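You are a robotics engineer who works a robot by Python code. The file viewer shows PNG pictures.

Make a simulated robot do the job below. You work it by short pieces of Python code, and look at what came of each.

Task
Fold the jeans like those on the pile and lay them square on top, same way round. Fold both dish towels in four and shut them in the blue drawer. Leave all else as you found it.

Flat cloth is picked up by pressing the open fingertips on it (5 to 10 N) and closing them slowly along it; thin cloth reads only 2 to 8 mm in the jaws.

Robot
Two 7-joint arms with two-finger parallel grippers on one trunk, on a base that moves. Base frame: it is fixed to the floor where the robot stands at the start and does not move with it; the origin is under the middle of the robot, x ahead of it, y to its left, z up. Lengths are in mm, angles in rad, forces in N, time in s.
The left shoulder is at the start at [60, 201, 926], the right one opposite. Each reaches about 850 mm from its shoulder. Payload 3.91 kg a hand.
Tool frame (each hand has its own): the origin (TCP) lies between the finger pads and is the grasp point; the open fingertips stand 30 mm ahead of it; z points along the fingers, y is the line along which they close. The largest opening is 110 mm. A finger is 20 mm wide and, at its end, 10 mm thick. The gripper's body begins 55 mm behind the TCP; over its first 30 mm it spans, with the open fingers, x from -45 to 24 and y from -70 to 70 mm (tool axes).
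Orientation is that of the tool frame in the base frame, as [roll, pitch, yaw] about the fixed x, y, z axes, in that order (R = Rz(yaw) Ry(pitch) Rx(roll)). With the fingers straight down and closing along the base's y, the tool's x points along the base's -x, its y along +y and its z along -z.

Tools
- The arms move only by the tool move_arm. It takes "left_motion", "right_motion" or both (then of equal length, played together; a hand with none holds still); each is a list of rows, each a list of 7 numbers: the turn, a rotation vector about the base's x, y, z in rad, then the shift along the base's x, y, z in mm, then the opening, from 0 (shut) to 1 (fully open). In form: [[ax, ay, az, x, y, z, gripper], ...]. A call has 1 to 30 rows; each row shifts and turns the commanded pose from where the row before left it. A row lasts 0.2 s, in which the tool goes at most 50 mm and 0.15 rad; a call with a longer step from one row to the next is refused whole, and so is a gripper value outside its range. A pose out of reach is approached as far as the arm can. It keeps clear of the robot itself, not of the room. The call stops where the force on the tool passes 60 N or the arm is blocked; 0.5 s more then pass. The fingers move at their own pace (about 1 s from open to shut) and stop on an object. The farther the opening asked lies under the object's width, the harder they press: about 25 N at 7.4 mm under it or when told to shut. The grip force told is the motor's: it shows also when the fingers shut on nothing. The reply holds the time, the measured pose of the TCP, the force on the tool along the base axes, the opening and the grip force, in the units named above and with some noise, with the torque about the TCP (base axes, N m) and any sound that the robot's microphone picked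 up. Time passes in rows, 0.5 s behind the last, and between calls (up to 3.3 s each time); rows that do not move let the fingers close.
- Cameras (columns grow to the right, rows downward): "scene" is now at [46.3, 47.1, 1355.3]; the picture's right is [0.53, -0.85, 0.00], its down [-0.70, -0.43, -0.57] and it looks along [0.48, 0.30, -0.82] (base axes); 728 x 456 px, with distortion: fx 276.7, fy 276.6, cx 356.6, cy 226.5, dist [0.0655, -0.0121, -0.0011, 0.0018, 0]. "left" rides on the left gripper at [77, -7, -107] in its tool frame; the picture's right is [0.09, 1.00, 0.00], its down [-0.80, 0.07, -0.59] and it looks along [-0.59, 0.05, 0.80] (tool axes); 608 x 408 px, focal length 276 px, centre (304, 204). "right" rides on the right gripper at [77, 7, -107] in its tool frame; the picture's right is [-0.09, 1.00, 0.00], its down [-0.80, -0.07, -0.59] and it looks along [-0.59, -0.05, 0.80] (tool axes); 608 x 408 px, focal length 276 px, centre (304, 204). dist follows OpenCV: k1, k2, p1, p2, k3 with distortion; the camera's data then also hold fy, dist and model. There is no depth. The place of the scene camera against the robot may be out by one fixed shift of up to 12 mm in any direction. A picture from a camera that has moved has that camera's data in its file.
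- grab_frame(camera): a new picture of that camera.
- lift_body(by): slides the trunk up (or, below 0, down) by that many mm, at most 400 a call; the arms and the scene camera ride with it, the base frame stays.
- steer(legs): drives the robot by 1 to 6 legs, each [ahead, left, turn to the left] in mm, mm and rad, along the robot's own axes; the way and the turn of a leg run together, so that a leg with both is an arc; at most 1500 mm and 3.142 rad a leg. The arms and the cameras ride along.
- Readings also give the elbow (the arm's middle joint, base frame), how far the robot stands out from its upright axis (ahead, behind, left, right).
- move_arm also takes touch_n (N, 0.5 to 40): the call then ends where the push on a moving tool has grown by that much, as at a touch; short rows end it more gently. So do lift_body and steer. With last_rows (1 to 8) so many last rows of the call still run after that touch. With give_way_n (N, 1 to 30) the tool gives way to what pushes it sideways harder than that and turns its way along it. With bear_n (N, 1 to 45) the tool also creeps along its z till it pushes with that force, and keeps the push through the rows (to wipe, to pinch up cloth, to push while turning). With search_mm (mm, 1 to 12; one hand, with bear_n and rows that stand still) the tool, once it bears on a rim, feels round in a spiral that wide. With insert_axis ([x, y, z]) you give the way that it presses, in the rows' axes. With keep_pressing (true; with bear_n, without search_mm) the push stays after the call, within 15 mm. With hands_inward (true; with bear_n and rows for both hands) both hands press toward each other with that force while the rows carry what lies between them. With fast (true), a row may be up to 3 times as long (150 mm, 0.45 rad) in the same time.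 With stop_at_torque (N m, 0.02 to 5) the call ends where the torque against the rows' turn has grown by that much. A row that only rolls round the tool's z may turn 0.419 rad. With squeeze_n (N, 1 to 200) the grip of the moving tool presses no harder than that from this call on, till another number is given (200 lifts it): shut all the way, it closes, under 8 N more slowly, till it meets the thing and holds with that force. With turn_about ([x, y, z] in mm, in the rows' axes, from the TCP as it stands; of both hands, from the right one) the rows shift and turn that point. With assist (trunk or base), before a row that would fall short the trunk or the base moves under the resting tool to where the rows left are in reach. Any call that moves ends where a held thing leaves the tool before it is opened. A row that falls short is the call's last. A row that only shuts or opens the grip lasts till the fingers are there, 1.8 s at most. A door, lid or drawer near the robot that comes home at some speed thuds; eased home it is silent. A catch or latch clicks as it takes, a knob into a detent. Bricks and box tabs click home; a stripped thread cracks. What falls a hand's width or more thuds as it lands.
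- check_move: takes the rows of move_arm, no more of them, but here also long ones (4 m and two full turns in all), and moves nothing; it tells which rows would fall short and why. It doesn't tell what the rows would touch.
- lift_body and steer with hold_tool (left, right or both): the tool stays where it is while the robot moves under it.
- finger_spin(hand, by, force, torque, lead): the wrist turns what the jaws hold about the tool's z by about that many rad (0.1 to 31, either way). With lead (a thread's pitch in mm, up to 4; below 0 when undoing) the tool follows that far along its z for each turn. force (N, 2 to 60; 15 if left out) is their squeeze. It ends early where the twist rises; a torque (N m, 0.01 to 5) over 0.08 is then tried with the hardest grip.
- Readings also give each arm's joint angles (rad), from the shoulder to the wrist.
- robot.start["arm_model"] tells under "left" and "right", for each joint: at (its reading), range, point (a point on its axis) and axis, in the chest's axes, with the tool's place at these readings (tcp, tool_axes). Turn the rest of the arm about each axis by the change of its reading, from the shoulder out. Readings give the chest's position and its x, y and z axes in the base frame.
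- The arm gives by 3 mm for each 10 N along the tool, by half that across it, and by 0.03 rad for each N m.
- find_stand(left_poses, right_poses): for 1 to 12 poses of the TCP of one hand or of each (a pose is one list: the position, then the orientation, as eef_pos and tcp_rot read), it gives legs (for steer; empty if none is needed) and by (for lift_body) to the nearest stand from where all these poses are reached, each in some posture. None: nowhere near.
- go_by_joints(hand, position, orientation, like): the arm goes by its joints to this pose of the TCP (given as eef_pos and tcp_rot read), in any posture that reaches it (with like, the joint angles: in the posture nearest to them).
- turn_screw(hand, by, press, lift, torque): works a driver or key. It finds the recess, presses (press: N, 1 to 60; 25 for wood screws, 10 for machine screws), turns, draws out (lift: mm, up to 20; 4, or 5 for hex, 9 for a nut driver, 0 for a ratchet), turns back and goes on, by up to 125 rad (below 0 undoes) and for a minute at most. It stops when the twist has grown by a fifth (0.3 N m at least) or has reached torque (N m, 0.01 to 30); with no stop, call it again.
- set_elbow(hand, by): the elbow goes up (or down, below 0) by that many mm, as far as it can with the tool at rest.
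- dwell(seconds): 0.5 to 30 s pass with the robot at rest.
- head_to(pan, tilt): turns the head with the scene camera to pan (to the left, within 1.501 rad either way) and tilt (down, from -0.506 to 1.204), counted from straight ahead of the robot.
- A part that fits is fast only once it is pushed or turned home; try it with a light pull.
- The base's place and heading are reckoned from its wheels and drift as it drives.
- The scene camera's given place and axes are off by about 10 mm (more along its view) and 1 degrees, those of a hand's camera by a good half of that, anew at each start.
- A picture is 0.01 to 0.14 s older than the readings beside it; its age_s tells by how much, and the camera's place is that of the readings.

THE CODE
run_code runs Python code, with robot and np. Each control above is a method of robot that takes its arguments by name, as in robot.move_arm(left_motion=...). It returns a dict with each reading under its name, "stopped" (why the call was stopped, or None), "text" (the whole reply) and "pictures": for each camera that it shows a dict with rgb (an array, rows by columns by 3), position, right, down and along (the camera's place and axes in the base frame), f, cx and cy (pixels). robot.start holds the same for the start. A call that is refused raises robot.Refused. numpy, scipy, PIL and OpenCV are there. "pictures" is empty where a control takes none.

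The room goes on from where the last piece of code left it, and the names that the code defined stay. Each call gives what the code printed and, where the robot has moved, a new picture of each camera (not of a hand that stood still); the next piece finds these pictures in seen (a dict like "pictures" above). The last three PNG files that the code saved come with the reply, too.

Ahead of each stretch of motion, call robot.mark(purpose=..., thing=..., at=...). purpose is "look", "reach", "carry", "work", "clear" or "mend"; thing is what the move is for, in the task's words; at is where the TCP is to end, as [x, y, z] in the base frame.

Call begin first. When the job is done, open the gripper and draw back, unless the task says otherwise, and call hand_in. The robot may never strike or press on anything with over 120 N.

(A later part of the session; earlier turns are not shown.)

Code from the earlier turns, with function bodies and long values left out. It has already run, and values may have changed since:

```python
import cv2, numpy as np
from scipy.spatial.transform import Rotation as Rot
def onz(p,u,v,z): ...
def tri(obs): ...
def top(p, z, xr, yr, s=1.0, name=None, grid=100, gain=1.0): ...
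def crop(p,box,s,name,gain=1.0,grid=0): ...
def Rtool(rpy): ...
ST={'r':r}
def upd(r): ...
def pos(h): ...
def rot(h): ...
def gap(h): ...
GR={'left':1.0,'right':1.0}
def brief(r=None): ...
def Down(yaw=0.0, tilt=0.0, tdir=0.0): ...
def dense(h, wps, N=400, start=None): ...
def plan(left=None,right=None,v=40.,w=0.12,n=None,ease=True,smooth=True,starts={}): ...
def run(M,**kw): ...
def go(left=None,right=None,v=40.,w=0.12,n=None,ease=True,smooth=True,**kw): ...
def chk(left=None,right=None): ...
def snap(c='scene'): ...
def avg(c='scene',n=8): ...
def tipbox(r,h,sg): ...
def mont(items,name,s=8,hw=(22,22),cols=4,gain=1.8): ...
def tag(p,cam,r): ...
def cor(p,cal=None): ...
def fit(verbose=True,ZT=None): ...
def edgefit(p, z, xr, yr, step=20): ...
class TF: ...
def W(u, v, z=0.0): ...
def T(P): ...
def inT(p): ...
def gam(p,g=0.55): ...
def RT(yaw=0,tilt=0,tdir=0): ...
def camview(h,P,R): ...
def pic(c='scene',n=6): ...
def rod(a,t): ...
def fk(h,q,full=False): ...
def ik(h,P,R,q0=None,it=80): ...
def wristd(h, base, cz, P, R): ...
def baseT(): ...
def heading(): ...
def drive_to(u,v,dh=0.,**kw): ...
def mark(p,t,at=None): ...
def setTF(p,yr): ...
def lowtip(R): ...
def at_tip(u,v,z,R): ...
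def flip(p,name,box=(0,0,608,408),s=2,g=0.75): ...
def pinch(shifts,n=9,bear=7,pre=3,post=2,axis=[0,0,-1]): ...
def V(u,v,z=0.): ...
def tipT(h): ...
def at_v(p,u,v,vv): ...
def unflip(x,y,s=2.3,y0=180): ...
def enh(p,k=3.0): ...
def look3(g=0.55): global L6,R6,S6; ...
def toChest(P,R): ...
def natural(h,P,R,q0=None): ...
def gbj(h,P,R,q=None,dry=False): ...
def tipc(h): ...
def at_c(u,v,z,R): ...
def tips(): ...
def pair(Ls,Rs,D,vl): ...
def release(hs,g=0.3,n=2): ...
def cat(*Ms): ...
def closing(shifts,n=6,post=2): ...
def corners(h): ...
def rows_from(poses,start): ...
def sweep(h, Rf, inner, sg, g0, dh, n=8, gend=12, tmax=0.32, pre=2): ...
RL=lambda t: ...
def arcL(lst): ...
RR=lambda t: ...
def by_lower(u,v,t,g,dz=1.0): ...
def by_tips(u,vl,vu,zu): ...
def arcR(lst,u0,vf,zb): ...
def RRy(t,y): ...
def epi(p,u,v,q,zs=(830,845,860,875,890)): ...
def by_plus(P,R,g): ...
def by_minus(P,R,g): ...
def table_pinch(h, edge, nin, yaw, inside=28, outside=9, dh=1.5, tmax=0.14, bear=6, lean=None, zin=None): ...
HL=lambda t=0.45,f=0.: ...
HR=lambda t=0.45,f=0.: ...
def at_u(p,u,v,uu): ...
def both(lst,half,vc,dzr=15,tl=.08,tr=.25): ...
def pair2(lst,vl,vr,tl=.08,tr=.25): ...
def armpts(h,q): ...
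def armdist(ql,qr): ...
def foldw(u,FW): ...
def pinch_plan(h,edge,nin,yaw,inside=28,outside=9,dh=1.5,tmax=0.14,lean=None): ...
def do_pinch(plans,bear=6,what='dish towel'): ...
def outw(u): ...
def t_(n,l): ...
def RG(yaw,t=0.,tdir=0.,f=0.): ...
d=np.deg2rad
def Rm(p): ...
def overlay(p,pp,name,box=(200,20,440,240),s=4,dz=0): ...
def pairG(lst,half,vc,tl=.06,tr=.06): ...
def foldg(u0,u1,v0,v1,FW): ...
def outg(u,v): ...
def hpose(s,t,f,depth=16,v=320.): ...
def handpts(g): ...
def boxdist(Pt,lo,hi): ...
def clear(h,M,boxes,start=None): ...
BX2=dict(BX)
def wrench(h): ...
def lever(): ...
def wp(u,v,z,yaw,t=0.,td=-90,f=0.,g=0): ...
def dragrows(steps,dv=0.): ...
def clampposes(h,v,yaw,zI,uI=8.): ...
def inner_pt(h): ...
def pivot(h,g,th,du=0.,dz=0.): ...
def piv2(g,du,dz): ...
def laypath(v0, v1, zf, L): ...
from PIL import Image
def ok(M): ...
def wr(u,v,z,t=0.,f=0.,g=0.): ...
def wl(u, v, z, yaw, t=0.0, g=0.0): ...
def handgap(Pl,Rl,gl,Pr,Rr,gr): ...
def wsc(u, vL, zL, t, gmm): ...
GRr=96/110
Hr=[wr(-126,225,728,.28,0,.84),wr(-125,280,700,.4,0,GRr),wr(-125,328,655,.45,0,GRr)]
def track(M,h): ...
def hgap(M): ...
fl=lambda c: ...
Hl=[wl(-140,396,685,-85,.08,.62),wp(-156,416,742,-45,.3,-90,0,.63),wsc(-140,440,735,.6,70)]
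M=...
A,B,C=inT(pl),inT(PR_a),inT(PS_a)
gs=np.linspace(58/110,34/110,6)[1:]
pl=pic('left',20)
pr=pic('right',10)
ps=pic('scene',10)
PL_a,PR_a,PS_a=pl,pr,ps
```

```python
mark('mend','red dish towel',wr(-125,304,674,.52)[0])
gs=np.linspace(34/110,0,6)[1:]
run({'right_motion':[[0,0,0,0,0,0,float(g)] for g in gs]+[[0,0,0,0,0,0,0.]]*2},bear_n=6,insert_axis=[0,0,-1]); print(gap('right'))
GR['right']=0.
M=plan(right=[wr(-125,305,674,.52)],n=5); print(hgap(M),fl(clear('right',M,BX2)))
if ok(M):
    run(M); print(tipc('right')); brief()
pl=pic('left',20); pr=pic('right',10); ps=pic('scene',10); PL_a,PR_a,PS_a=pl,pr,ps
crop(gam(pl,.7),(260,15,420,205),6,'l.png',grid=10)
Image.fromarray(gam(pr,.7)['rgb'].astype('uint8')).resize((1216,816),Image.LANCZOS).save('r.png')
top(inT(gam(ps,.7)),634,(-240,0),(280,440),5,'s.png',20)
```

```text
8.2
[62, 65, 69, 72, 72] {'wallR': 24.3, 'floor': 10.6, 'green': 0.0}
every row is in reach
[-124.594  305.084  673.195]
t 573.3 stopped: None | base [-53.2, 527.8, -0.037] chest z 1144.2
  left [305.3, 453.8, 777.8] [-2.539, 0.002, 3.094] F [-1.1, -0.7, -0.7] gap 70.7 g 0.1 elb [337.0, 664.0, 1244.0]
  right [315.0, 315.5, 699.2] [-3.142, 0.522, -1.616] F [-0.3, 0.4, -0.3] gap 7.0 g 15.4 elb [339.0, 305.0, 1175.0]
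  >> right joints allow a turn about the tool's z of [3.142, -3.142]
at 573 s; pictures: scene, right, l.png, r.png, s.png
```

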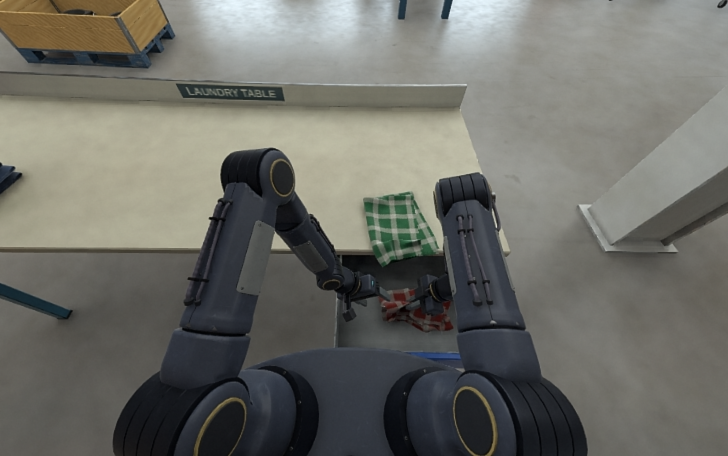

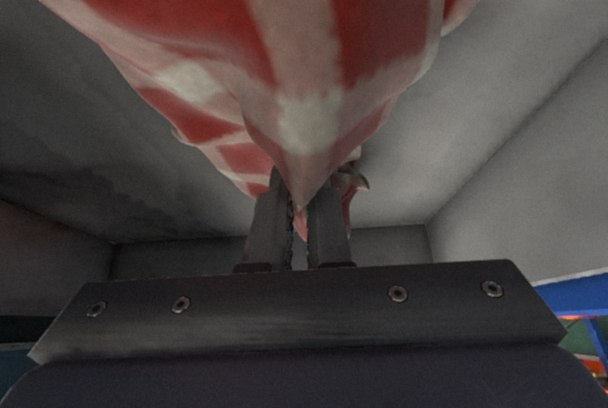

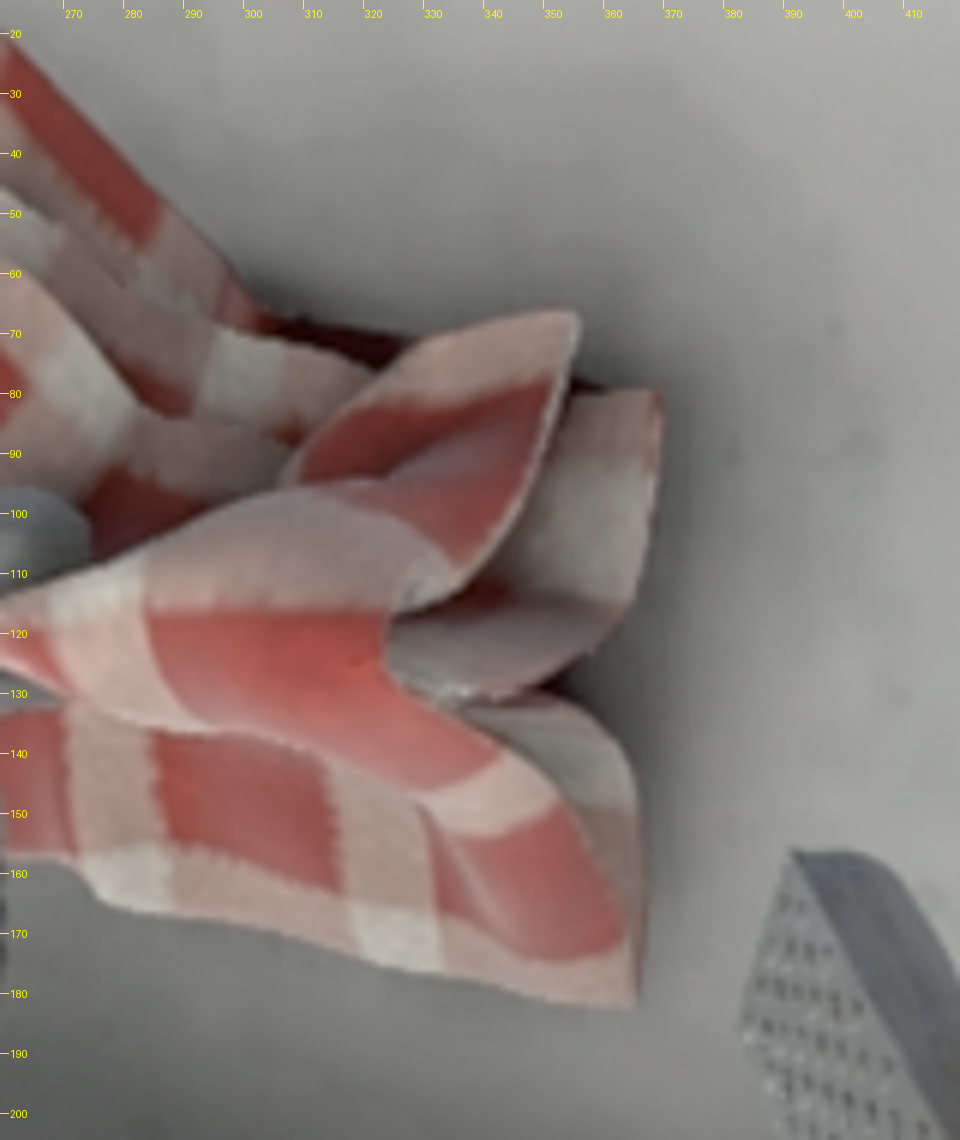

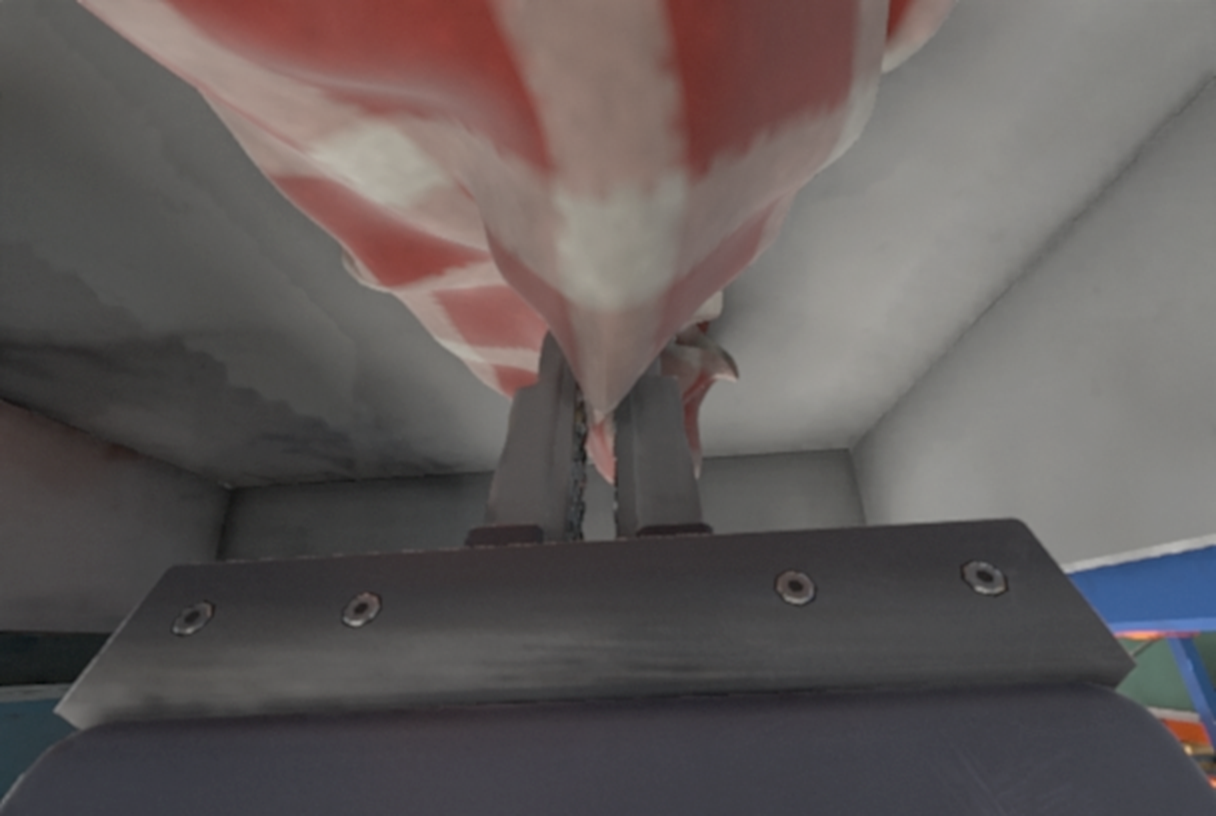

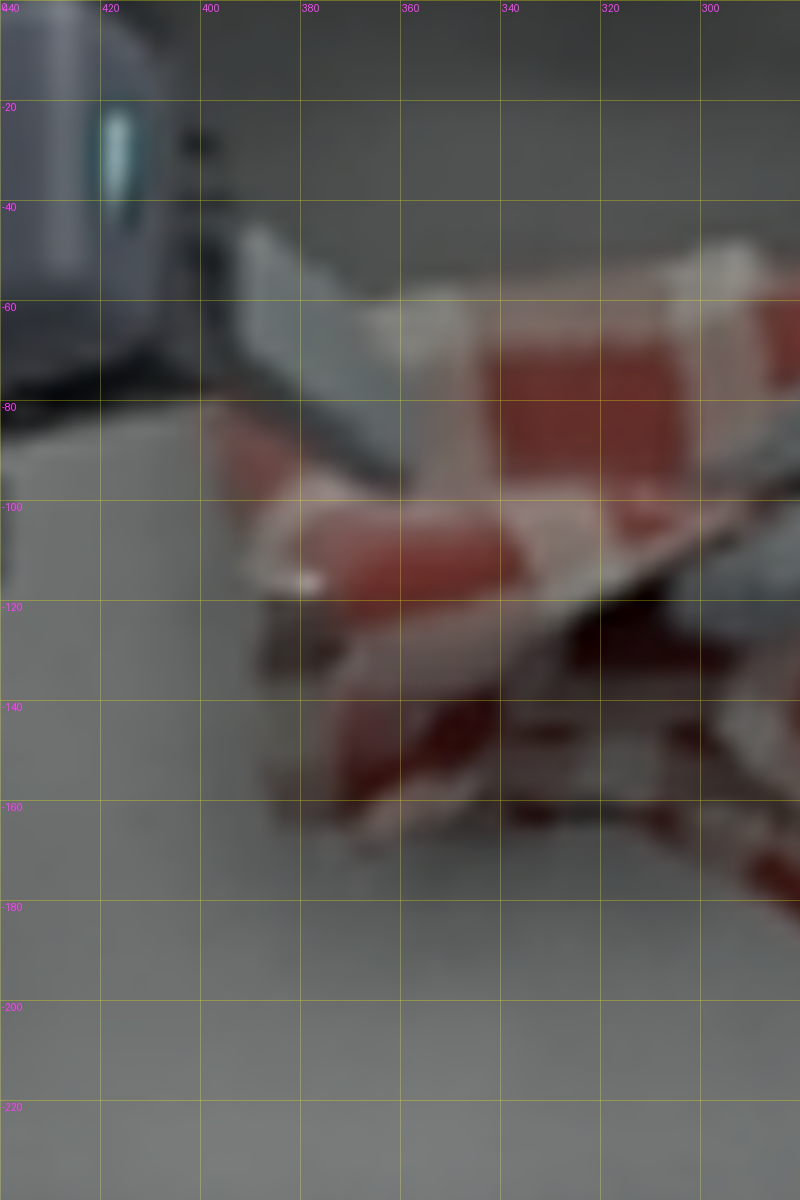

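```python
brief()
P1=[wr(-127,296,708,.62),wr(-130,275,760,.8),wr(-133,240,815,1.02),wr(-135,222,858,1.22)]
M=plan(right=P1,v=26,w=.08)
c=clear('right',M,BX2); print(len(M['right_motion']),fl(c),min(hgap(M)))
if min(v for k,v in c.items() if k not in('green','floor'))>10 and ok(M):
    mark('mend','red dish towel',P1[-1][0])
    run(M); print(tipc('right')); brief()
    pl=pic('left',12); pr=pic('right',10); ps=pic('scene',10); PL_b,PR_b,PS_b=pl,pr,ps
    Image.fromarray(gam(pl,.7)['rgb'].astype('uint8')).resize((1216,816),Image.LANCZOS).save('l.png')
    Image.fromarray(gam(pr,.7)['rgb'].astype('uint8')).resize((1216,816),Image.LANCZOS).save('r.png')
    crop(gam(ps,.7),(360,240,520,365),7,'s.png',grid=10)
```

```text
t 573.3 stopped: None | base [-53.2, 527.8, -0.037] chest z 1144.2
  left [305.3, 453.8, 777.8] [-2.539, 0.002, 3.094] F [-1.1, -0.7, -0.7] gap 70.7 g 0.1 elb [337.0, 664.0, 1244.0]
  right [315.0, 315.5, 699.2] [-3.142, 0.522, -1.616] F [-0.3, 0.4, -0.3] gap 7.0 g 15.4 elb [339.0, 305.0, 1175.0]
  >> right joints allow a turn about the tool's z of [3.142, -3.142]
11 {'wallR': 24.9, 'green': 0.0} 78
every row is in reach
[-135.003  222.913  857.491]
t 576.5 stopped: None | base [-53.2, 527.8, -0.037] chest z 1143.5
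  left [305.3, 453.4, 777.7] [-2.541, 0.002, 3.094] F [-0.9, -0.4, -1.1] gap 70.7 g 0.1 elb [337.0, 664.0, 1244.0]
  right [300.0, 220.7, 867.8] [3.133, 1.22, -1.634] F [-0.2, 0.3, -0.2] gap 7.0 g 15.3 elb [292.0, 166.0, 1220.0]
  >> right joints allow a turn about the tool's z of [2.967, -3.491]
at 577 s; pictures: scene, right, l.png, r.png, s.png
```

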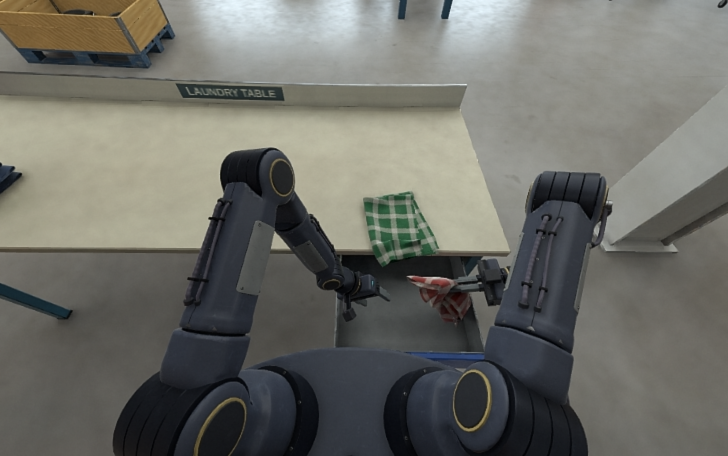

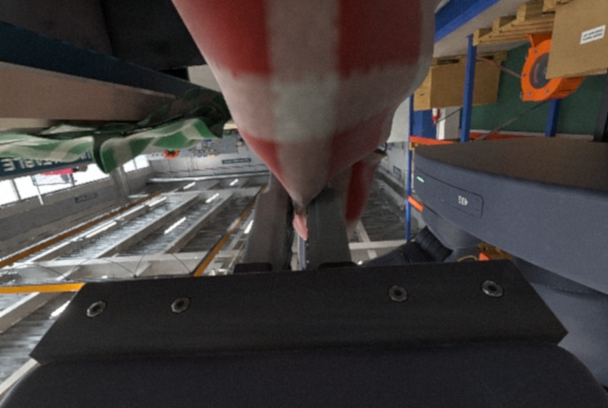

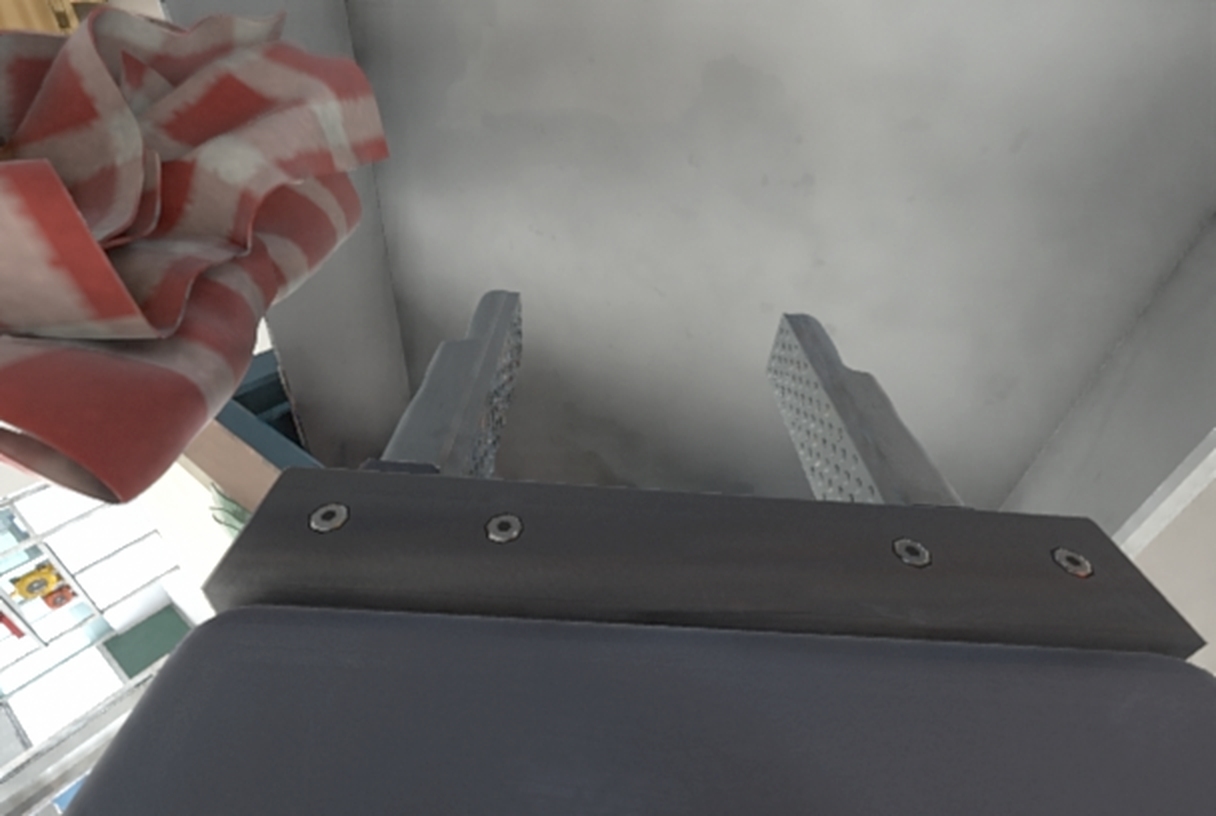

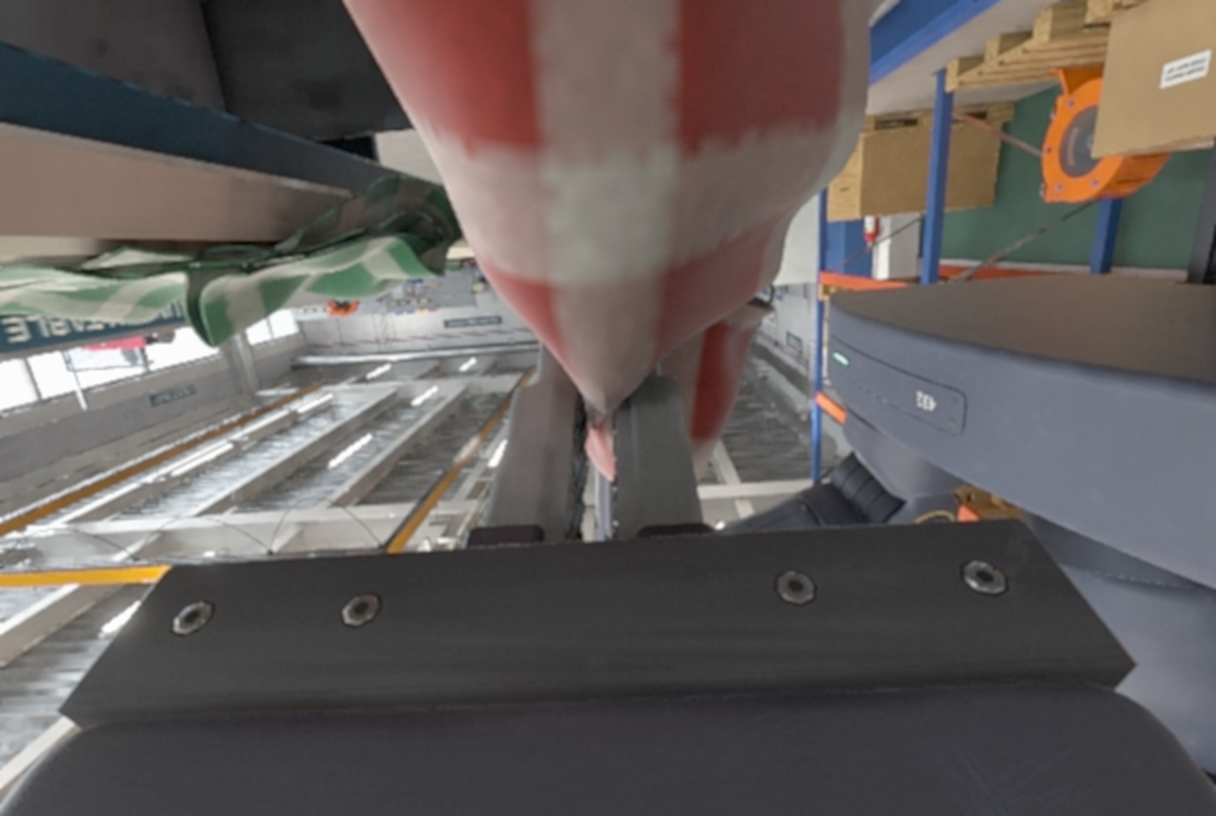

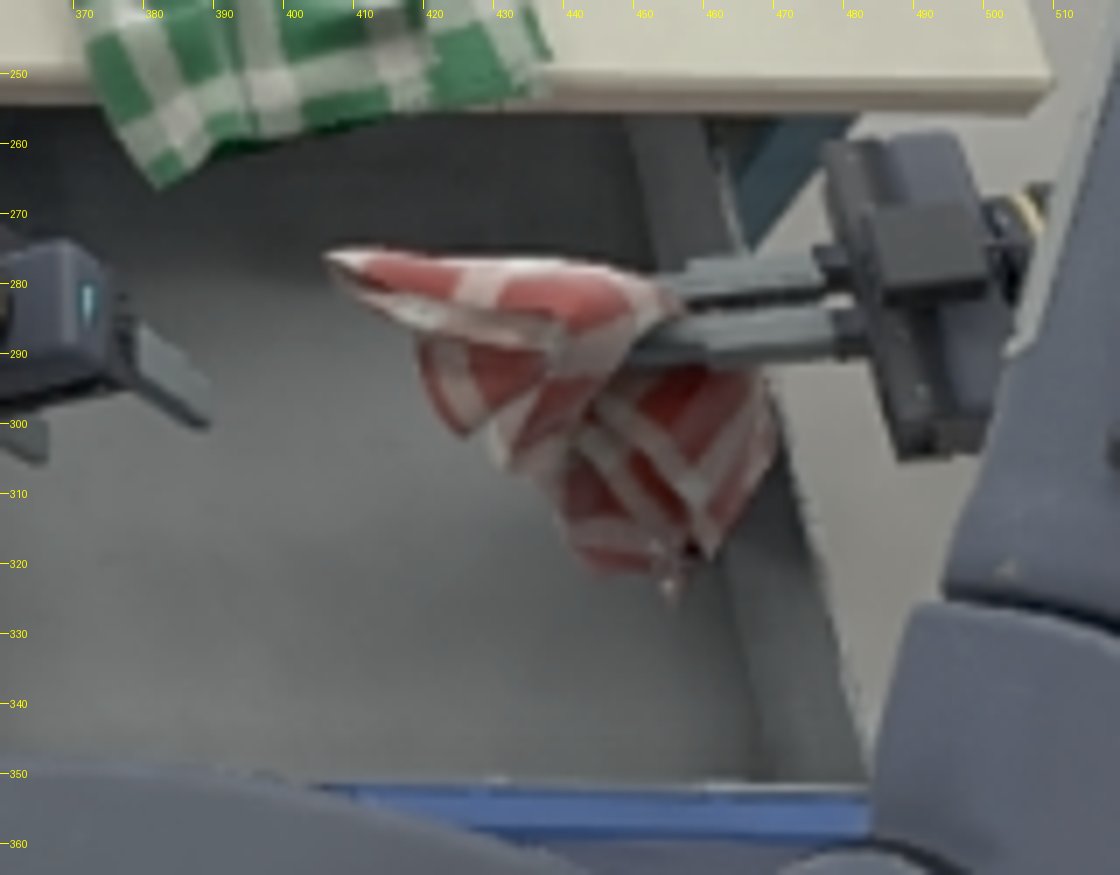

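```python
pl=pic('left',20); ps=pic('scene',20); PL_b,PS_b=pl,ps
A,B=inT(pl),inT(ps); print(A['position'],B['position'])
crop(gam(pl,.7),(0,0,210,270),4.4,'l.png',grid=10)
crop(gam(ps,.7),(398,265,475,332),14,'s.png',grid=5)
t_('F',[(A,60,251),(B,406,276.3)])
```

```text
[-215.506  475.086  877.123] [-442.54   478.094 1574.437]
F (array([-111.839,  336.757,  862.893]), [0.013051183320585434, 0.013051183320708022])
at 577 s; pictures: l.png, s.png
```

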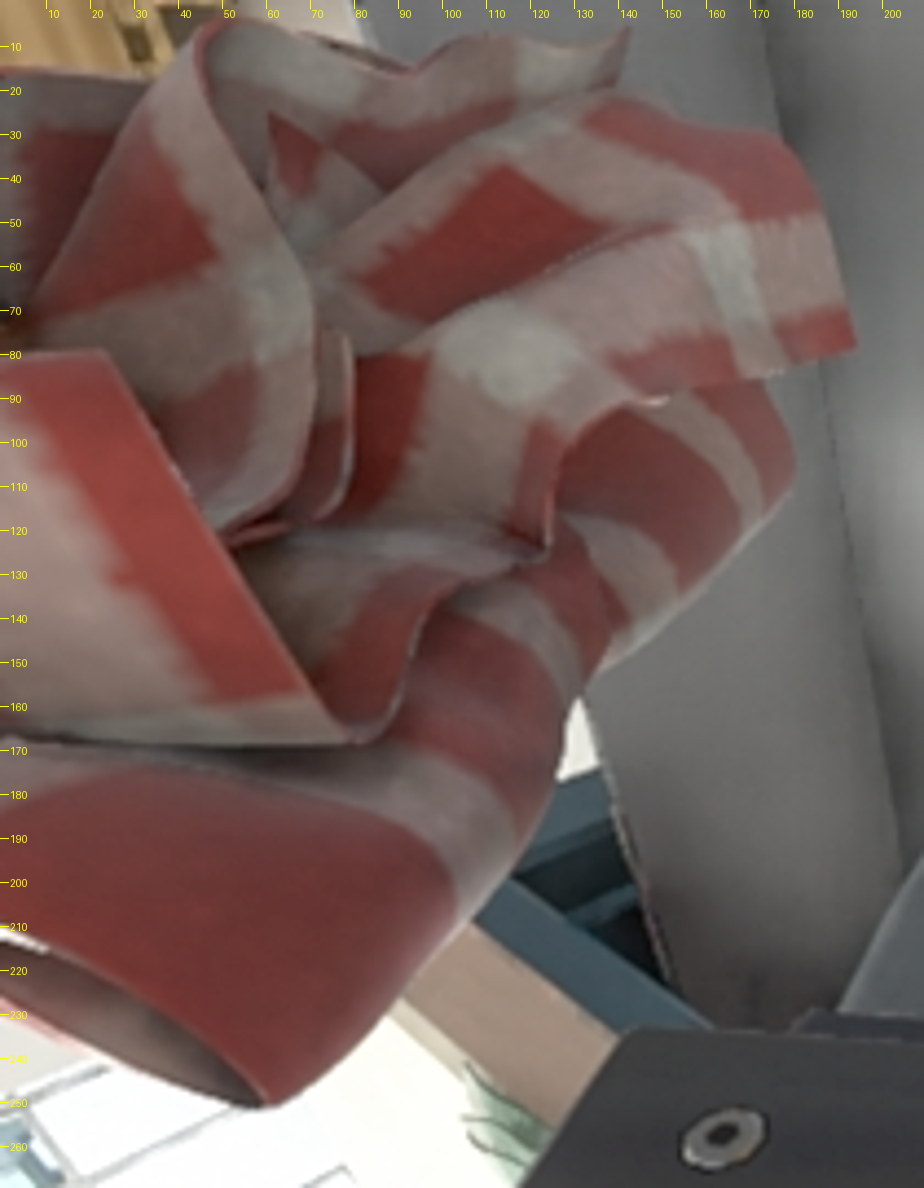

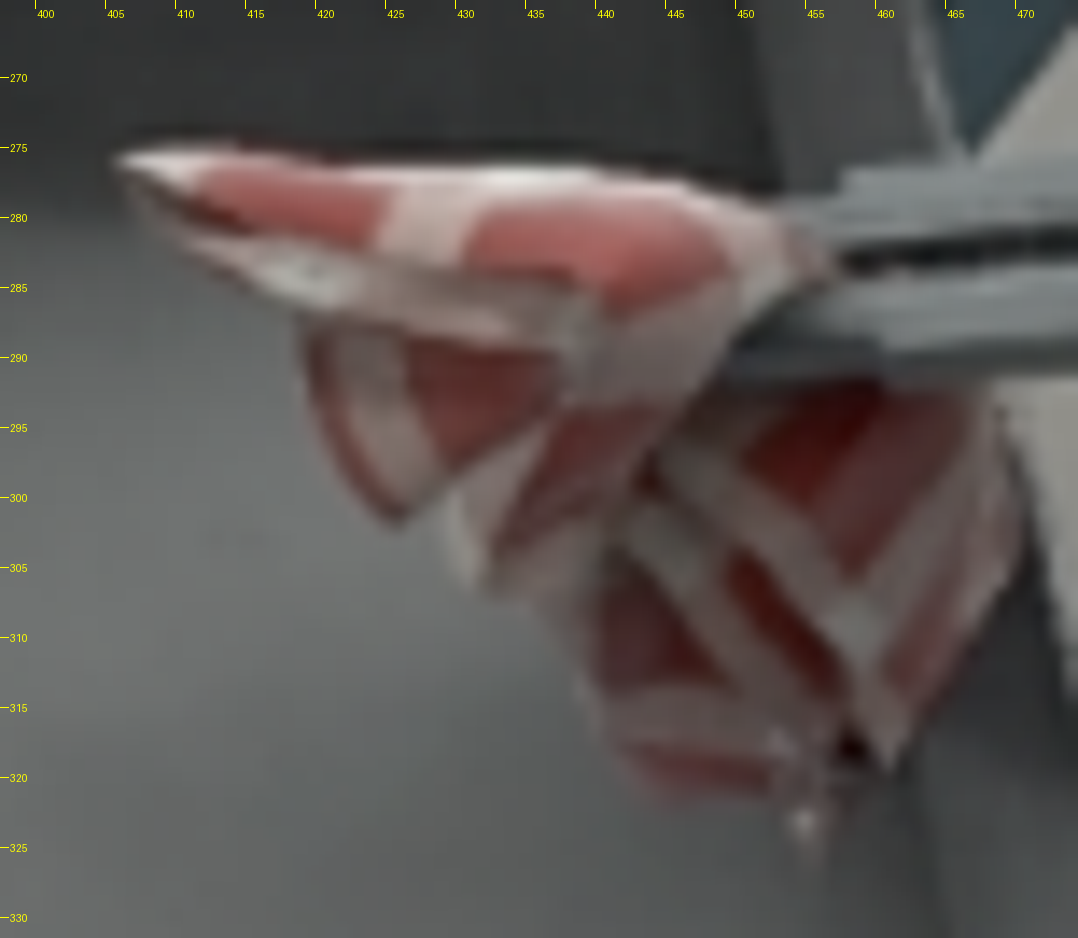

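```python
t_('a',[(A,24,79),(B,426,302)])
t_('b',[(A,75,167),(B,419,289)])
t_('c',[(A,47,6),(B,432,307)])
t_('bottom corner',[(A,194,78),(B,447,314)])
for xy in ((117,190),(130,160),(165,125),(180,105),(0,222)):
    print(xy,[at_u(A,*xy,u).round(0).tolist() for u in (-100,-112,-125)])
for xy in ((425,280),(440,286),(438,289),(418,284)):
    print(xy,[onz(B,*xy,z).round(0).tolist() for z in (880,900,920)])
```

```text
a (array([-173.49 ,  284.514,  834.728]), [0.18740237312922997, 0.18740237312921762])
b (array([-133.582,  299.344,  833.999]), [2.889409305761519, 2.889409305761611])
c (array([-191.131,  265.649,  811.901]), [11.243203513915597, 11.243203513915612])
bottom corner (array([-139.323,  175.326,  657.98 ]), [8.589000789775598, 8.589000789775703])
(117, 190) [[-100.0, 287.0, 815.0], [-112.0, 307.0, 822.0], [-125.0, 328.0, 829.0]]
(130, 160) [[-100.0, 253.0, 787.0], [-112.0, 276.0, 797.0], [-125.0, 301.0, 807.0]]
(165, 125) [[-100.0, 207.0, 726.0], [-112.0, 235.0, 741.0], [-125.0, 265.0, 758.0]]
(180, 105) [[-100.0, 163.0, 677.0], [-112.0, 196.0, 697.0], [-125.0, 231.0, 720.0]]
(0, 222) [[-100.0, 273.0, 872.0], [-112.0, 294.0, 872.0], [-125.0, 317.0, 873.0]]
(425, 280) [[-130.0, 290.0, 880.0], [-139.0, 296.0, 900.0], [-148.0, 301.0, 920.0]]
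(440, 286) [[-146.0, 253.0, 880.0], [-155.0, 260.0, 900.0], [-163.0, 266.0, 920.0]]
(438, 289) [[-155.0, 260.0, 880.0], [-163.0, 266.0, 900.0], [-171.0, 273.0, 920.0]]
(418, 284) [[-142.0, 311.0, 880.0], [-150.0, 315.0, 900.0], [-159.0, 320.0, 920.0]]
at 577 s; pictures: none, as the robot has not moved
```

```python
def wlu(u,v,z,t,g=0.,yaw=90):   # left hand, fingers leaning toward -v, camera on top
    return wp(u,v,z,yaw,t,-90,0,g)
Ql=[wlu(-150,420,810,.85,.5,30),wlu(-140,400,870,1.2,.38,65),wlu(-120,372,893,1.5,.3)]
Qr=[wr(-135,222,864,1.3),wr(-135,222,872,1.38),wr(-135,222,878,1.45)]
M=plan(left=Ql,right=Qr,v=40,w=.13)
cl,cr=clear('left',M,BX2),clear('right',M,BX2)
print(len(M['left_motion']),fl(cl),fl(cr),min(hgap(M)))
good=min(v for c in (cl,cr) for k,v in c.items() if k not in('green',))>10
if good and ok(M):
    mark('mend','red dish towel',Ql[-1][0])
    run(M); print(tipc('left'),tipc('right')); brief()
    pl=pic('left',12); ps=pic('scene',12); PL_c,PS_c=pl,ps
    Image.fromarray(gam(pl,.7)['rgb'].astype('uint8')).resize((1216,816),Image.LANCZOS).save('l.png')
    crop(gam(ps,.7),(360,250,490,340),9,'s.png',grid=5)
```

```text
17 {} {} 149
left hand would fall short: row 16, 17 (row 16: joint 7 at its end (1 is at the shoulder); short by 4.0 mm and 0.052 rad; another posture of the arm reaches the last pose; with assist the robot looks for a place from which the rows are in reach)
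at 577 s; pictures: scene
```

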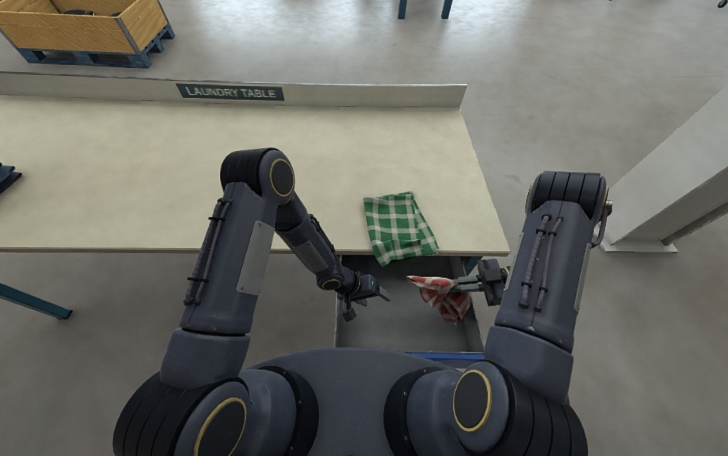

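```python
am=robot.start['arm_model']['left']
print({k:(v if k not in('joints',) else None) for k,v in am.items()} if isinstance(am,dict) else am)
print([k for k in ST['r'].keys()])
def wlg(u,v,z,t,g=0.,roll=90,az=0):  # az: fingers turned from -v toward +u
    R=Rot.from_euler('z',d(az))*RG(d(roll),t,d(-90),0); return (at_c(u,v,z,R),R,g)
for t,roll,az in ((1.35,90,0),(1.4,90,0),(1.5,80,0),(1.5,90,12),(1.5,90,-12),(1.6,90,20)):
    Q=[Ql[0],Ql[1],wlg(-120,372,893,t,.3,roll,az),wlg(-116,305,890,t,.3,roll,az)]
    print(t,roll,az,end=' '); chk(left=Q)
```

```text
{'at': [0.43843, 0.33423, -0.05061, 1.46625, -0.31486, 1.18997, -0.38991], 'range': [[-2.25147, 2.25147], [-1.46608, 2.05949], [-2.56563, 2.56563], [0.03491, 2.6529], [-2.86234, 2.86234], [-2.00713, 2.00713], [-3.00197, 3.00197]], 'point': [[58.7, 145.4, -150.7], [58.4, 200.4, 0.5], [88.4, 246.4, 85.8], [158.4, 353.8, 284.7], [244.2, 389.0, 247.9], [426.6, 464.0, 169.6], [426.8, 464.1, 99.6]], 'axis': [[-0.0016, 0.3419, 0.9398], [-0.424, 0.8508, -0.3102], [-0.2956, -0.4538, -0.8407], [-0.4669, 0.8363, -0.2873], [-0.8598, -0.3532, 0.3689], [-0.3798, 0.9251, 0.0004], [-0.0026, -0.0015, 1.0]], 'slides': [False, False, False, False, False, False, False], 'tcp': [427.1, 464.3, -35.4], 'tool_axes': [[-1.0, 0.0002, -0.0026], [0.0002, 1.0, 0.0015], [0.0026, 0.0015, -1.0]]}
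['stopped', 'text', 't', 'left_eef_pos', 'left_tcp_rot', 'left_ft_force', 'left_ft_torque', 'left_finger_gap', 'left_grasp_force', 'left_joint angles', 'left_elbow', 'right_eef_pos', 'right_tcp_rot', 'right_ft_force', 'right_ft_torque', 'right_finger_gap', 'right_grasp_force', 'right_joint angles', 'right_elbow', "right joints allow a turn about the tool's z of", 'trunk travel left (down, up)', 'robot x, y, heading', 'stands out', 'chest position', 'chest axes', 'head pan, tilt', 'pictures']
1.35 90 0 left hand would fall short: row 3, 4 (row 3: joint 7 at its end (1 is at the shoulder); short by 9.0 mm and 0.105 rad; another posture of the arm reaches the last pose; with assist the robot looks for a place from which the rows are in reach)
1.4 90 0 left hand would fall short: row 3, 4 (row 3: joint 7 at its end (1 is at the shoulder); short by 8.0 mm and 0.105 rad; another posture of the arm reaches the last pose; with assist the robot looks for a place from which the rows are in reach)
1.5 80 0 every row is in reach
1.5 90 12 every row is in reach
1.5 90 -12 left hand would fall short: row 3, 4 (row 3: joint 7 at its end (1 is at the shoulder); short by 20.0 mm and 0.262 rad; another posture of the arm reaches the last pose; with assist the robot looks for a place from which the rows are in reach)
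1.6 90 20 every row is in reach
at 577 s; pictures: scene
```

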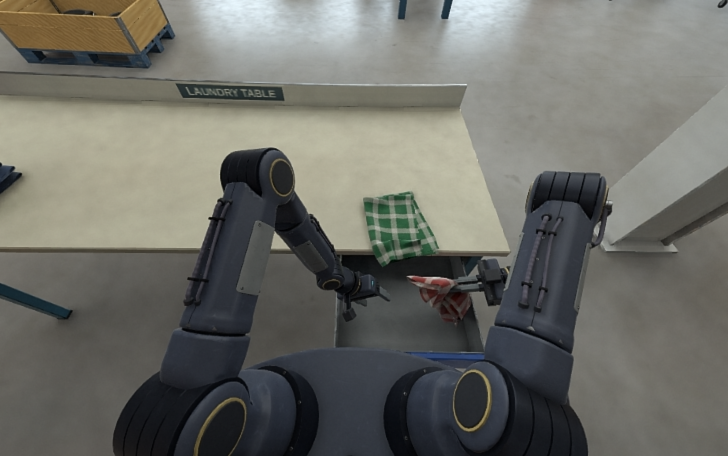

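```python
Ql=[wlu(-150,420,810,.85,.5,28),wlu(-140,400,870,1.2,.38,58),wlg(-120,372,893,1.5,.3,78,0)]
M=plan(left=Ql,right=Qr,v=40,w=.13)
cl,cr=clear('left',M,BX2),clear('right',M,BX2)
print(len(M['left_motion']),fl(cl),fl(cr),min(hgap(M)))
good=min(v for c in (cl,cr) for k,v in c.items() if k not in('green',))>10
if good and ok(M):
    mark('mend','red dish towel',Ql[-1][0])
    run(M); print(tipc('left'),tipc('right')); brief()
    pl=pic('left',12); ps=pic('scene',12); PL_c,PS_c=pl,ps
    Image.fromarray(gam(pl,.7)['rgb'].astype('uint8')).resize((1216,816),Image.LANCZOS).save('l.png')
    crop(gam(ps,.7),(360,250,490,340),9,'s.png',grid=5)
```

```text
15 {} {} 149
every row is in reach
[-120.463  372.106  893.054] [-135.224  222.116  877.455]
t 580.5 stopped: None | base [-53.2, 527.8, -0.037] chest z 1144.1
  left [324.2, 427.1, 895.2] [-1.913, -1.356, -2.852] F [-1.1, -0.7, -1.4] gap 33.8 g 0.1 elb [341.0, 830.0, 1152.0]
  right [299.9, 218.3, 881.1] [-3.131, 1.449, -1.606] F [-0.1, 0.6, 0.0] gap 7.0 g 15.6 elb [271.0, 124.0, 1200.0]
  >> left joints allow a turn about the tool's z of [6.283, 0.0]
  >> right joints allow a turn about the tool's z of [2.967, -3.491]
at 582 s; pictures: scene, right, left, l.png, s.png
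```

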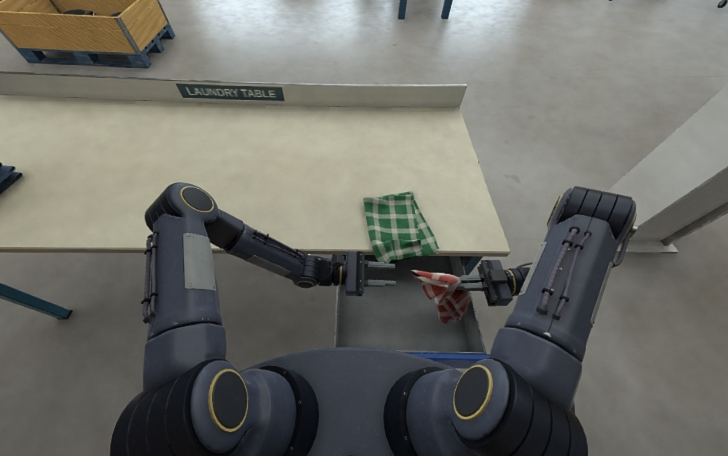

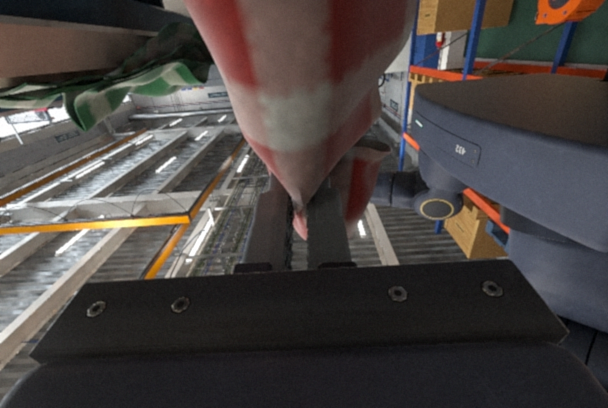

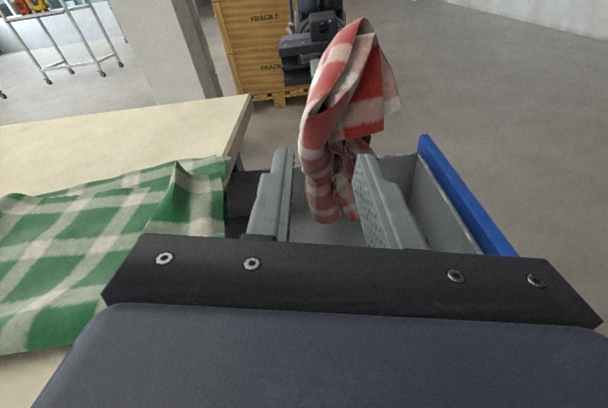

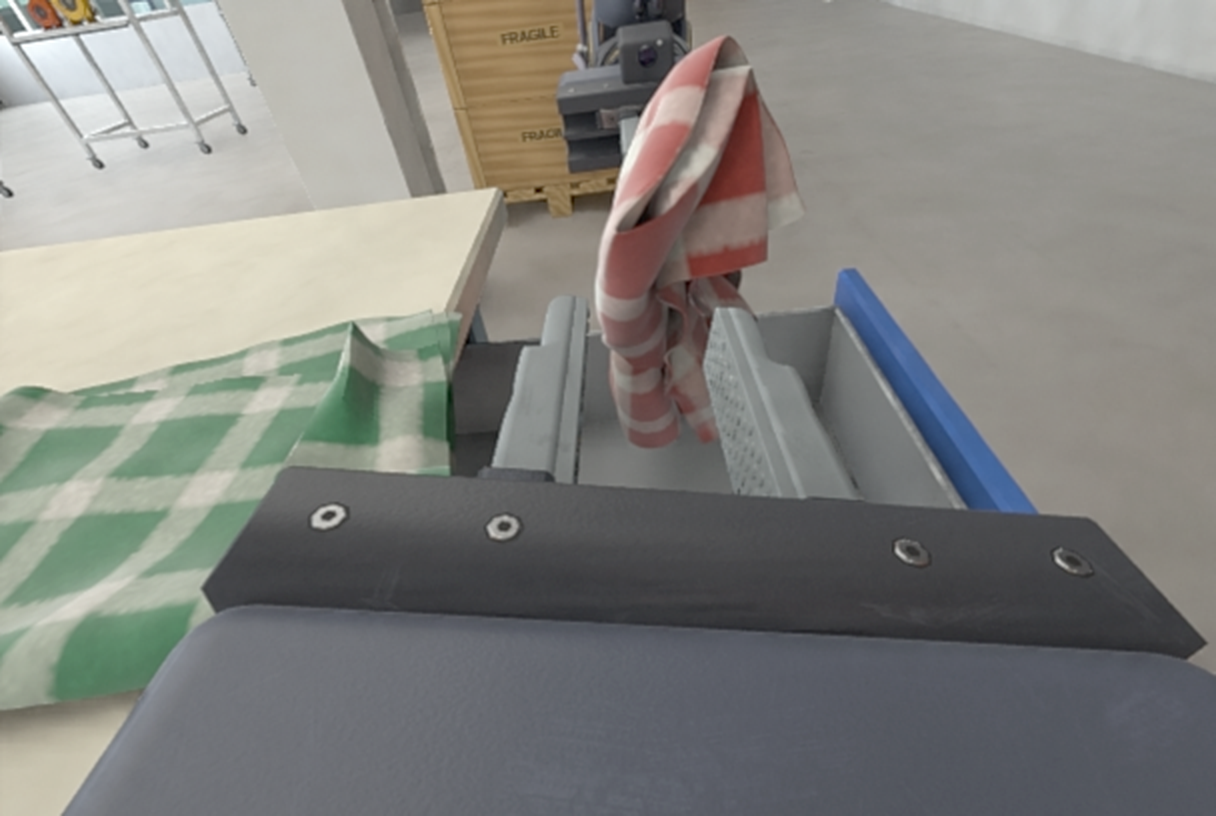

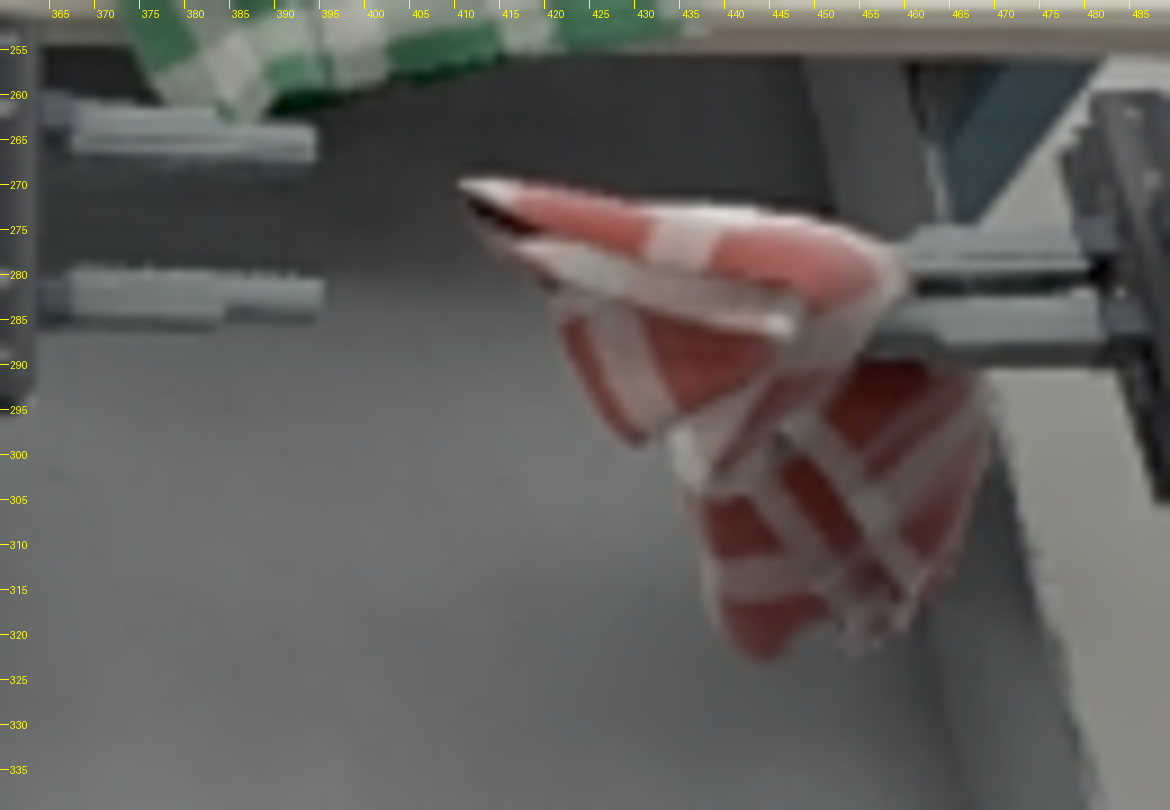

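```python
A,B=inT(PL_c),inT(PS_c)
crop(gam(PL_c,.7),(280,10,420,230),5,'l.png',grid=10)
t_('F',[(A,308,116),(B,410.5,270)])
t_('a',[(A,383,130),(B,430.5,299)])
t_('ridge34',[(A,374,33),(B,447,285.5)])
t_('top stripe',[(A,338,52),(B,435,276)])
t_('b?',[(A,345,139),(B,421.5,284)])
for xy in ((299,153),(303,175),(322,150),(328,142)):
    print(xy,[at_v(A,*xy,v).round(0).tolist() for v in (315,300,285)])
```

```text
F (array([-114.08 ,  331.84 ,  906.245]), [0.631412792204413, 0.6314127922044445])
a (array([-176.358,  279.467,  863.964]), [0.622828656968938, 0.6228286569689238])
ridge34 (array([-169.354,  254.462,  934.889]), [1.5919457424576753, 1.5919457424577705])
top stripe (array([-140.28 ,  276.974,  928.991]), [0.01859655129186037, 0.018596551291857222])
b? (array([-139.529,  299.897,  871.094]), [2.265220890050832, 2.265220890050777])
(299, 153) [[-104.0, 315.0, 870.0], [-103.0, 300.0, 861.0], [-101.0, 285.0, 853.0]]
(303, 175) [[-104.0, 315.0, 849.0], [-103.0, 300.0, 839.0], [-102.0, 285.0, 829.0]]
(322, 150) [[-122.0, 315.0, 870.0], [-122.0, 300.0, 862.0], [-122.0, 285.0, 853.0]]
(328, 142) [[-127.0, 315.0, 877.0], [-128.0, 300.0, 869.0], [-128.0, 285.0, 861.0]]
at 582 s; pictures: l.png
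```

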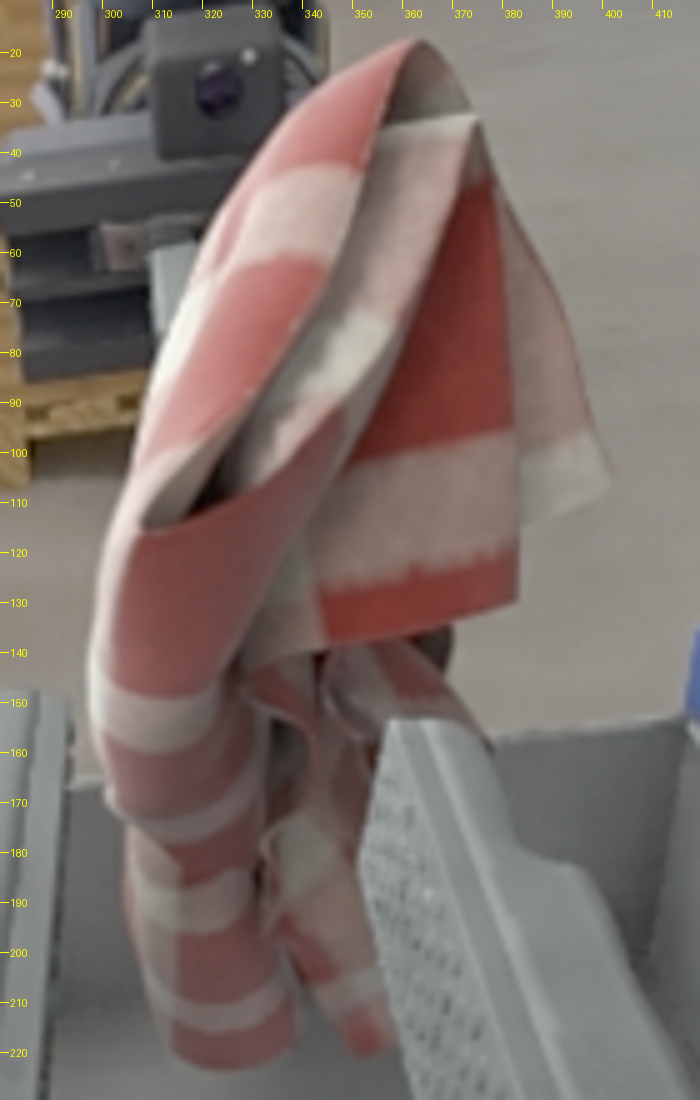

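```python
Q2=[wlg(-122,340,893,1.5,.365,78),wlg(-123,294,892,1.5,.365,78)]
M=cat(plan(left=Q2,v=22),plan(left=[wlg(-122,294,892,1.5,0.,78)],n=3,ease=False,starts={'left':Q2[-1]}),{'left_motion':[[0,0,0,0,0,0,0.]]*2})
print(len(M['left_motion']),fl(clear('left',M,BX2)),min(hgap(M)))
if ok(M):
    mark('mend','red dish towel',Q2[-1][0])
    run(M); print(tipc('left'),tipc('right')); brief()
    pl=pic('left',10); ps=pic('scene',10)
    crop(gam(pl,.7),(220,0,460,240),4.4,'l.png',grid=20)
    crop(gam(ps,.7),(380,250,490,340),9,'s.png',grid=5)
```

```text
10 {'green': 28.4} 71
every row is in reach
[-121.673  293.881  891.278] [-135.114  221.914  877.296]
t 590.1 stopped: None | base [-53.2, 527.8, -0.037] chest z 1143.9
  left [319.4, 349.0, 893.6] [-1.927, -1.347, -2.838] F [-1.2, -1.1, -1.0] gap 4.5 g 5.6 elb [353.0, 780.0, 1125.0]
  right [300.0, 218.1, 881.0] [-3.129, 1.447, -1.604] F [0.1, 0.2, -0.3] gap 7.0 g 15.5 elb [271.0, 124.0, 1200.0]
  >> left_mean force [-1.31, -1.12, -0.96]
  >> right_mean force [0.11, 0.24, -0.21]
  >> left joints allow a turn about the tool's z of [6.283, -0.175]
at 590 s; pictures: scene, left, l.png, s.png
```

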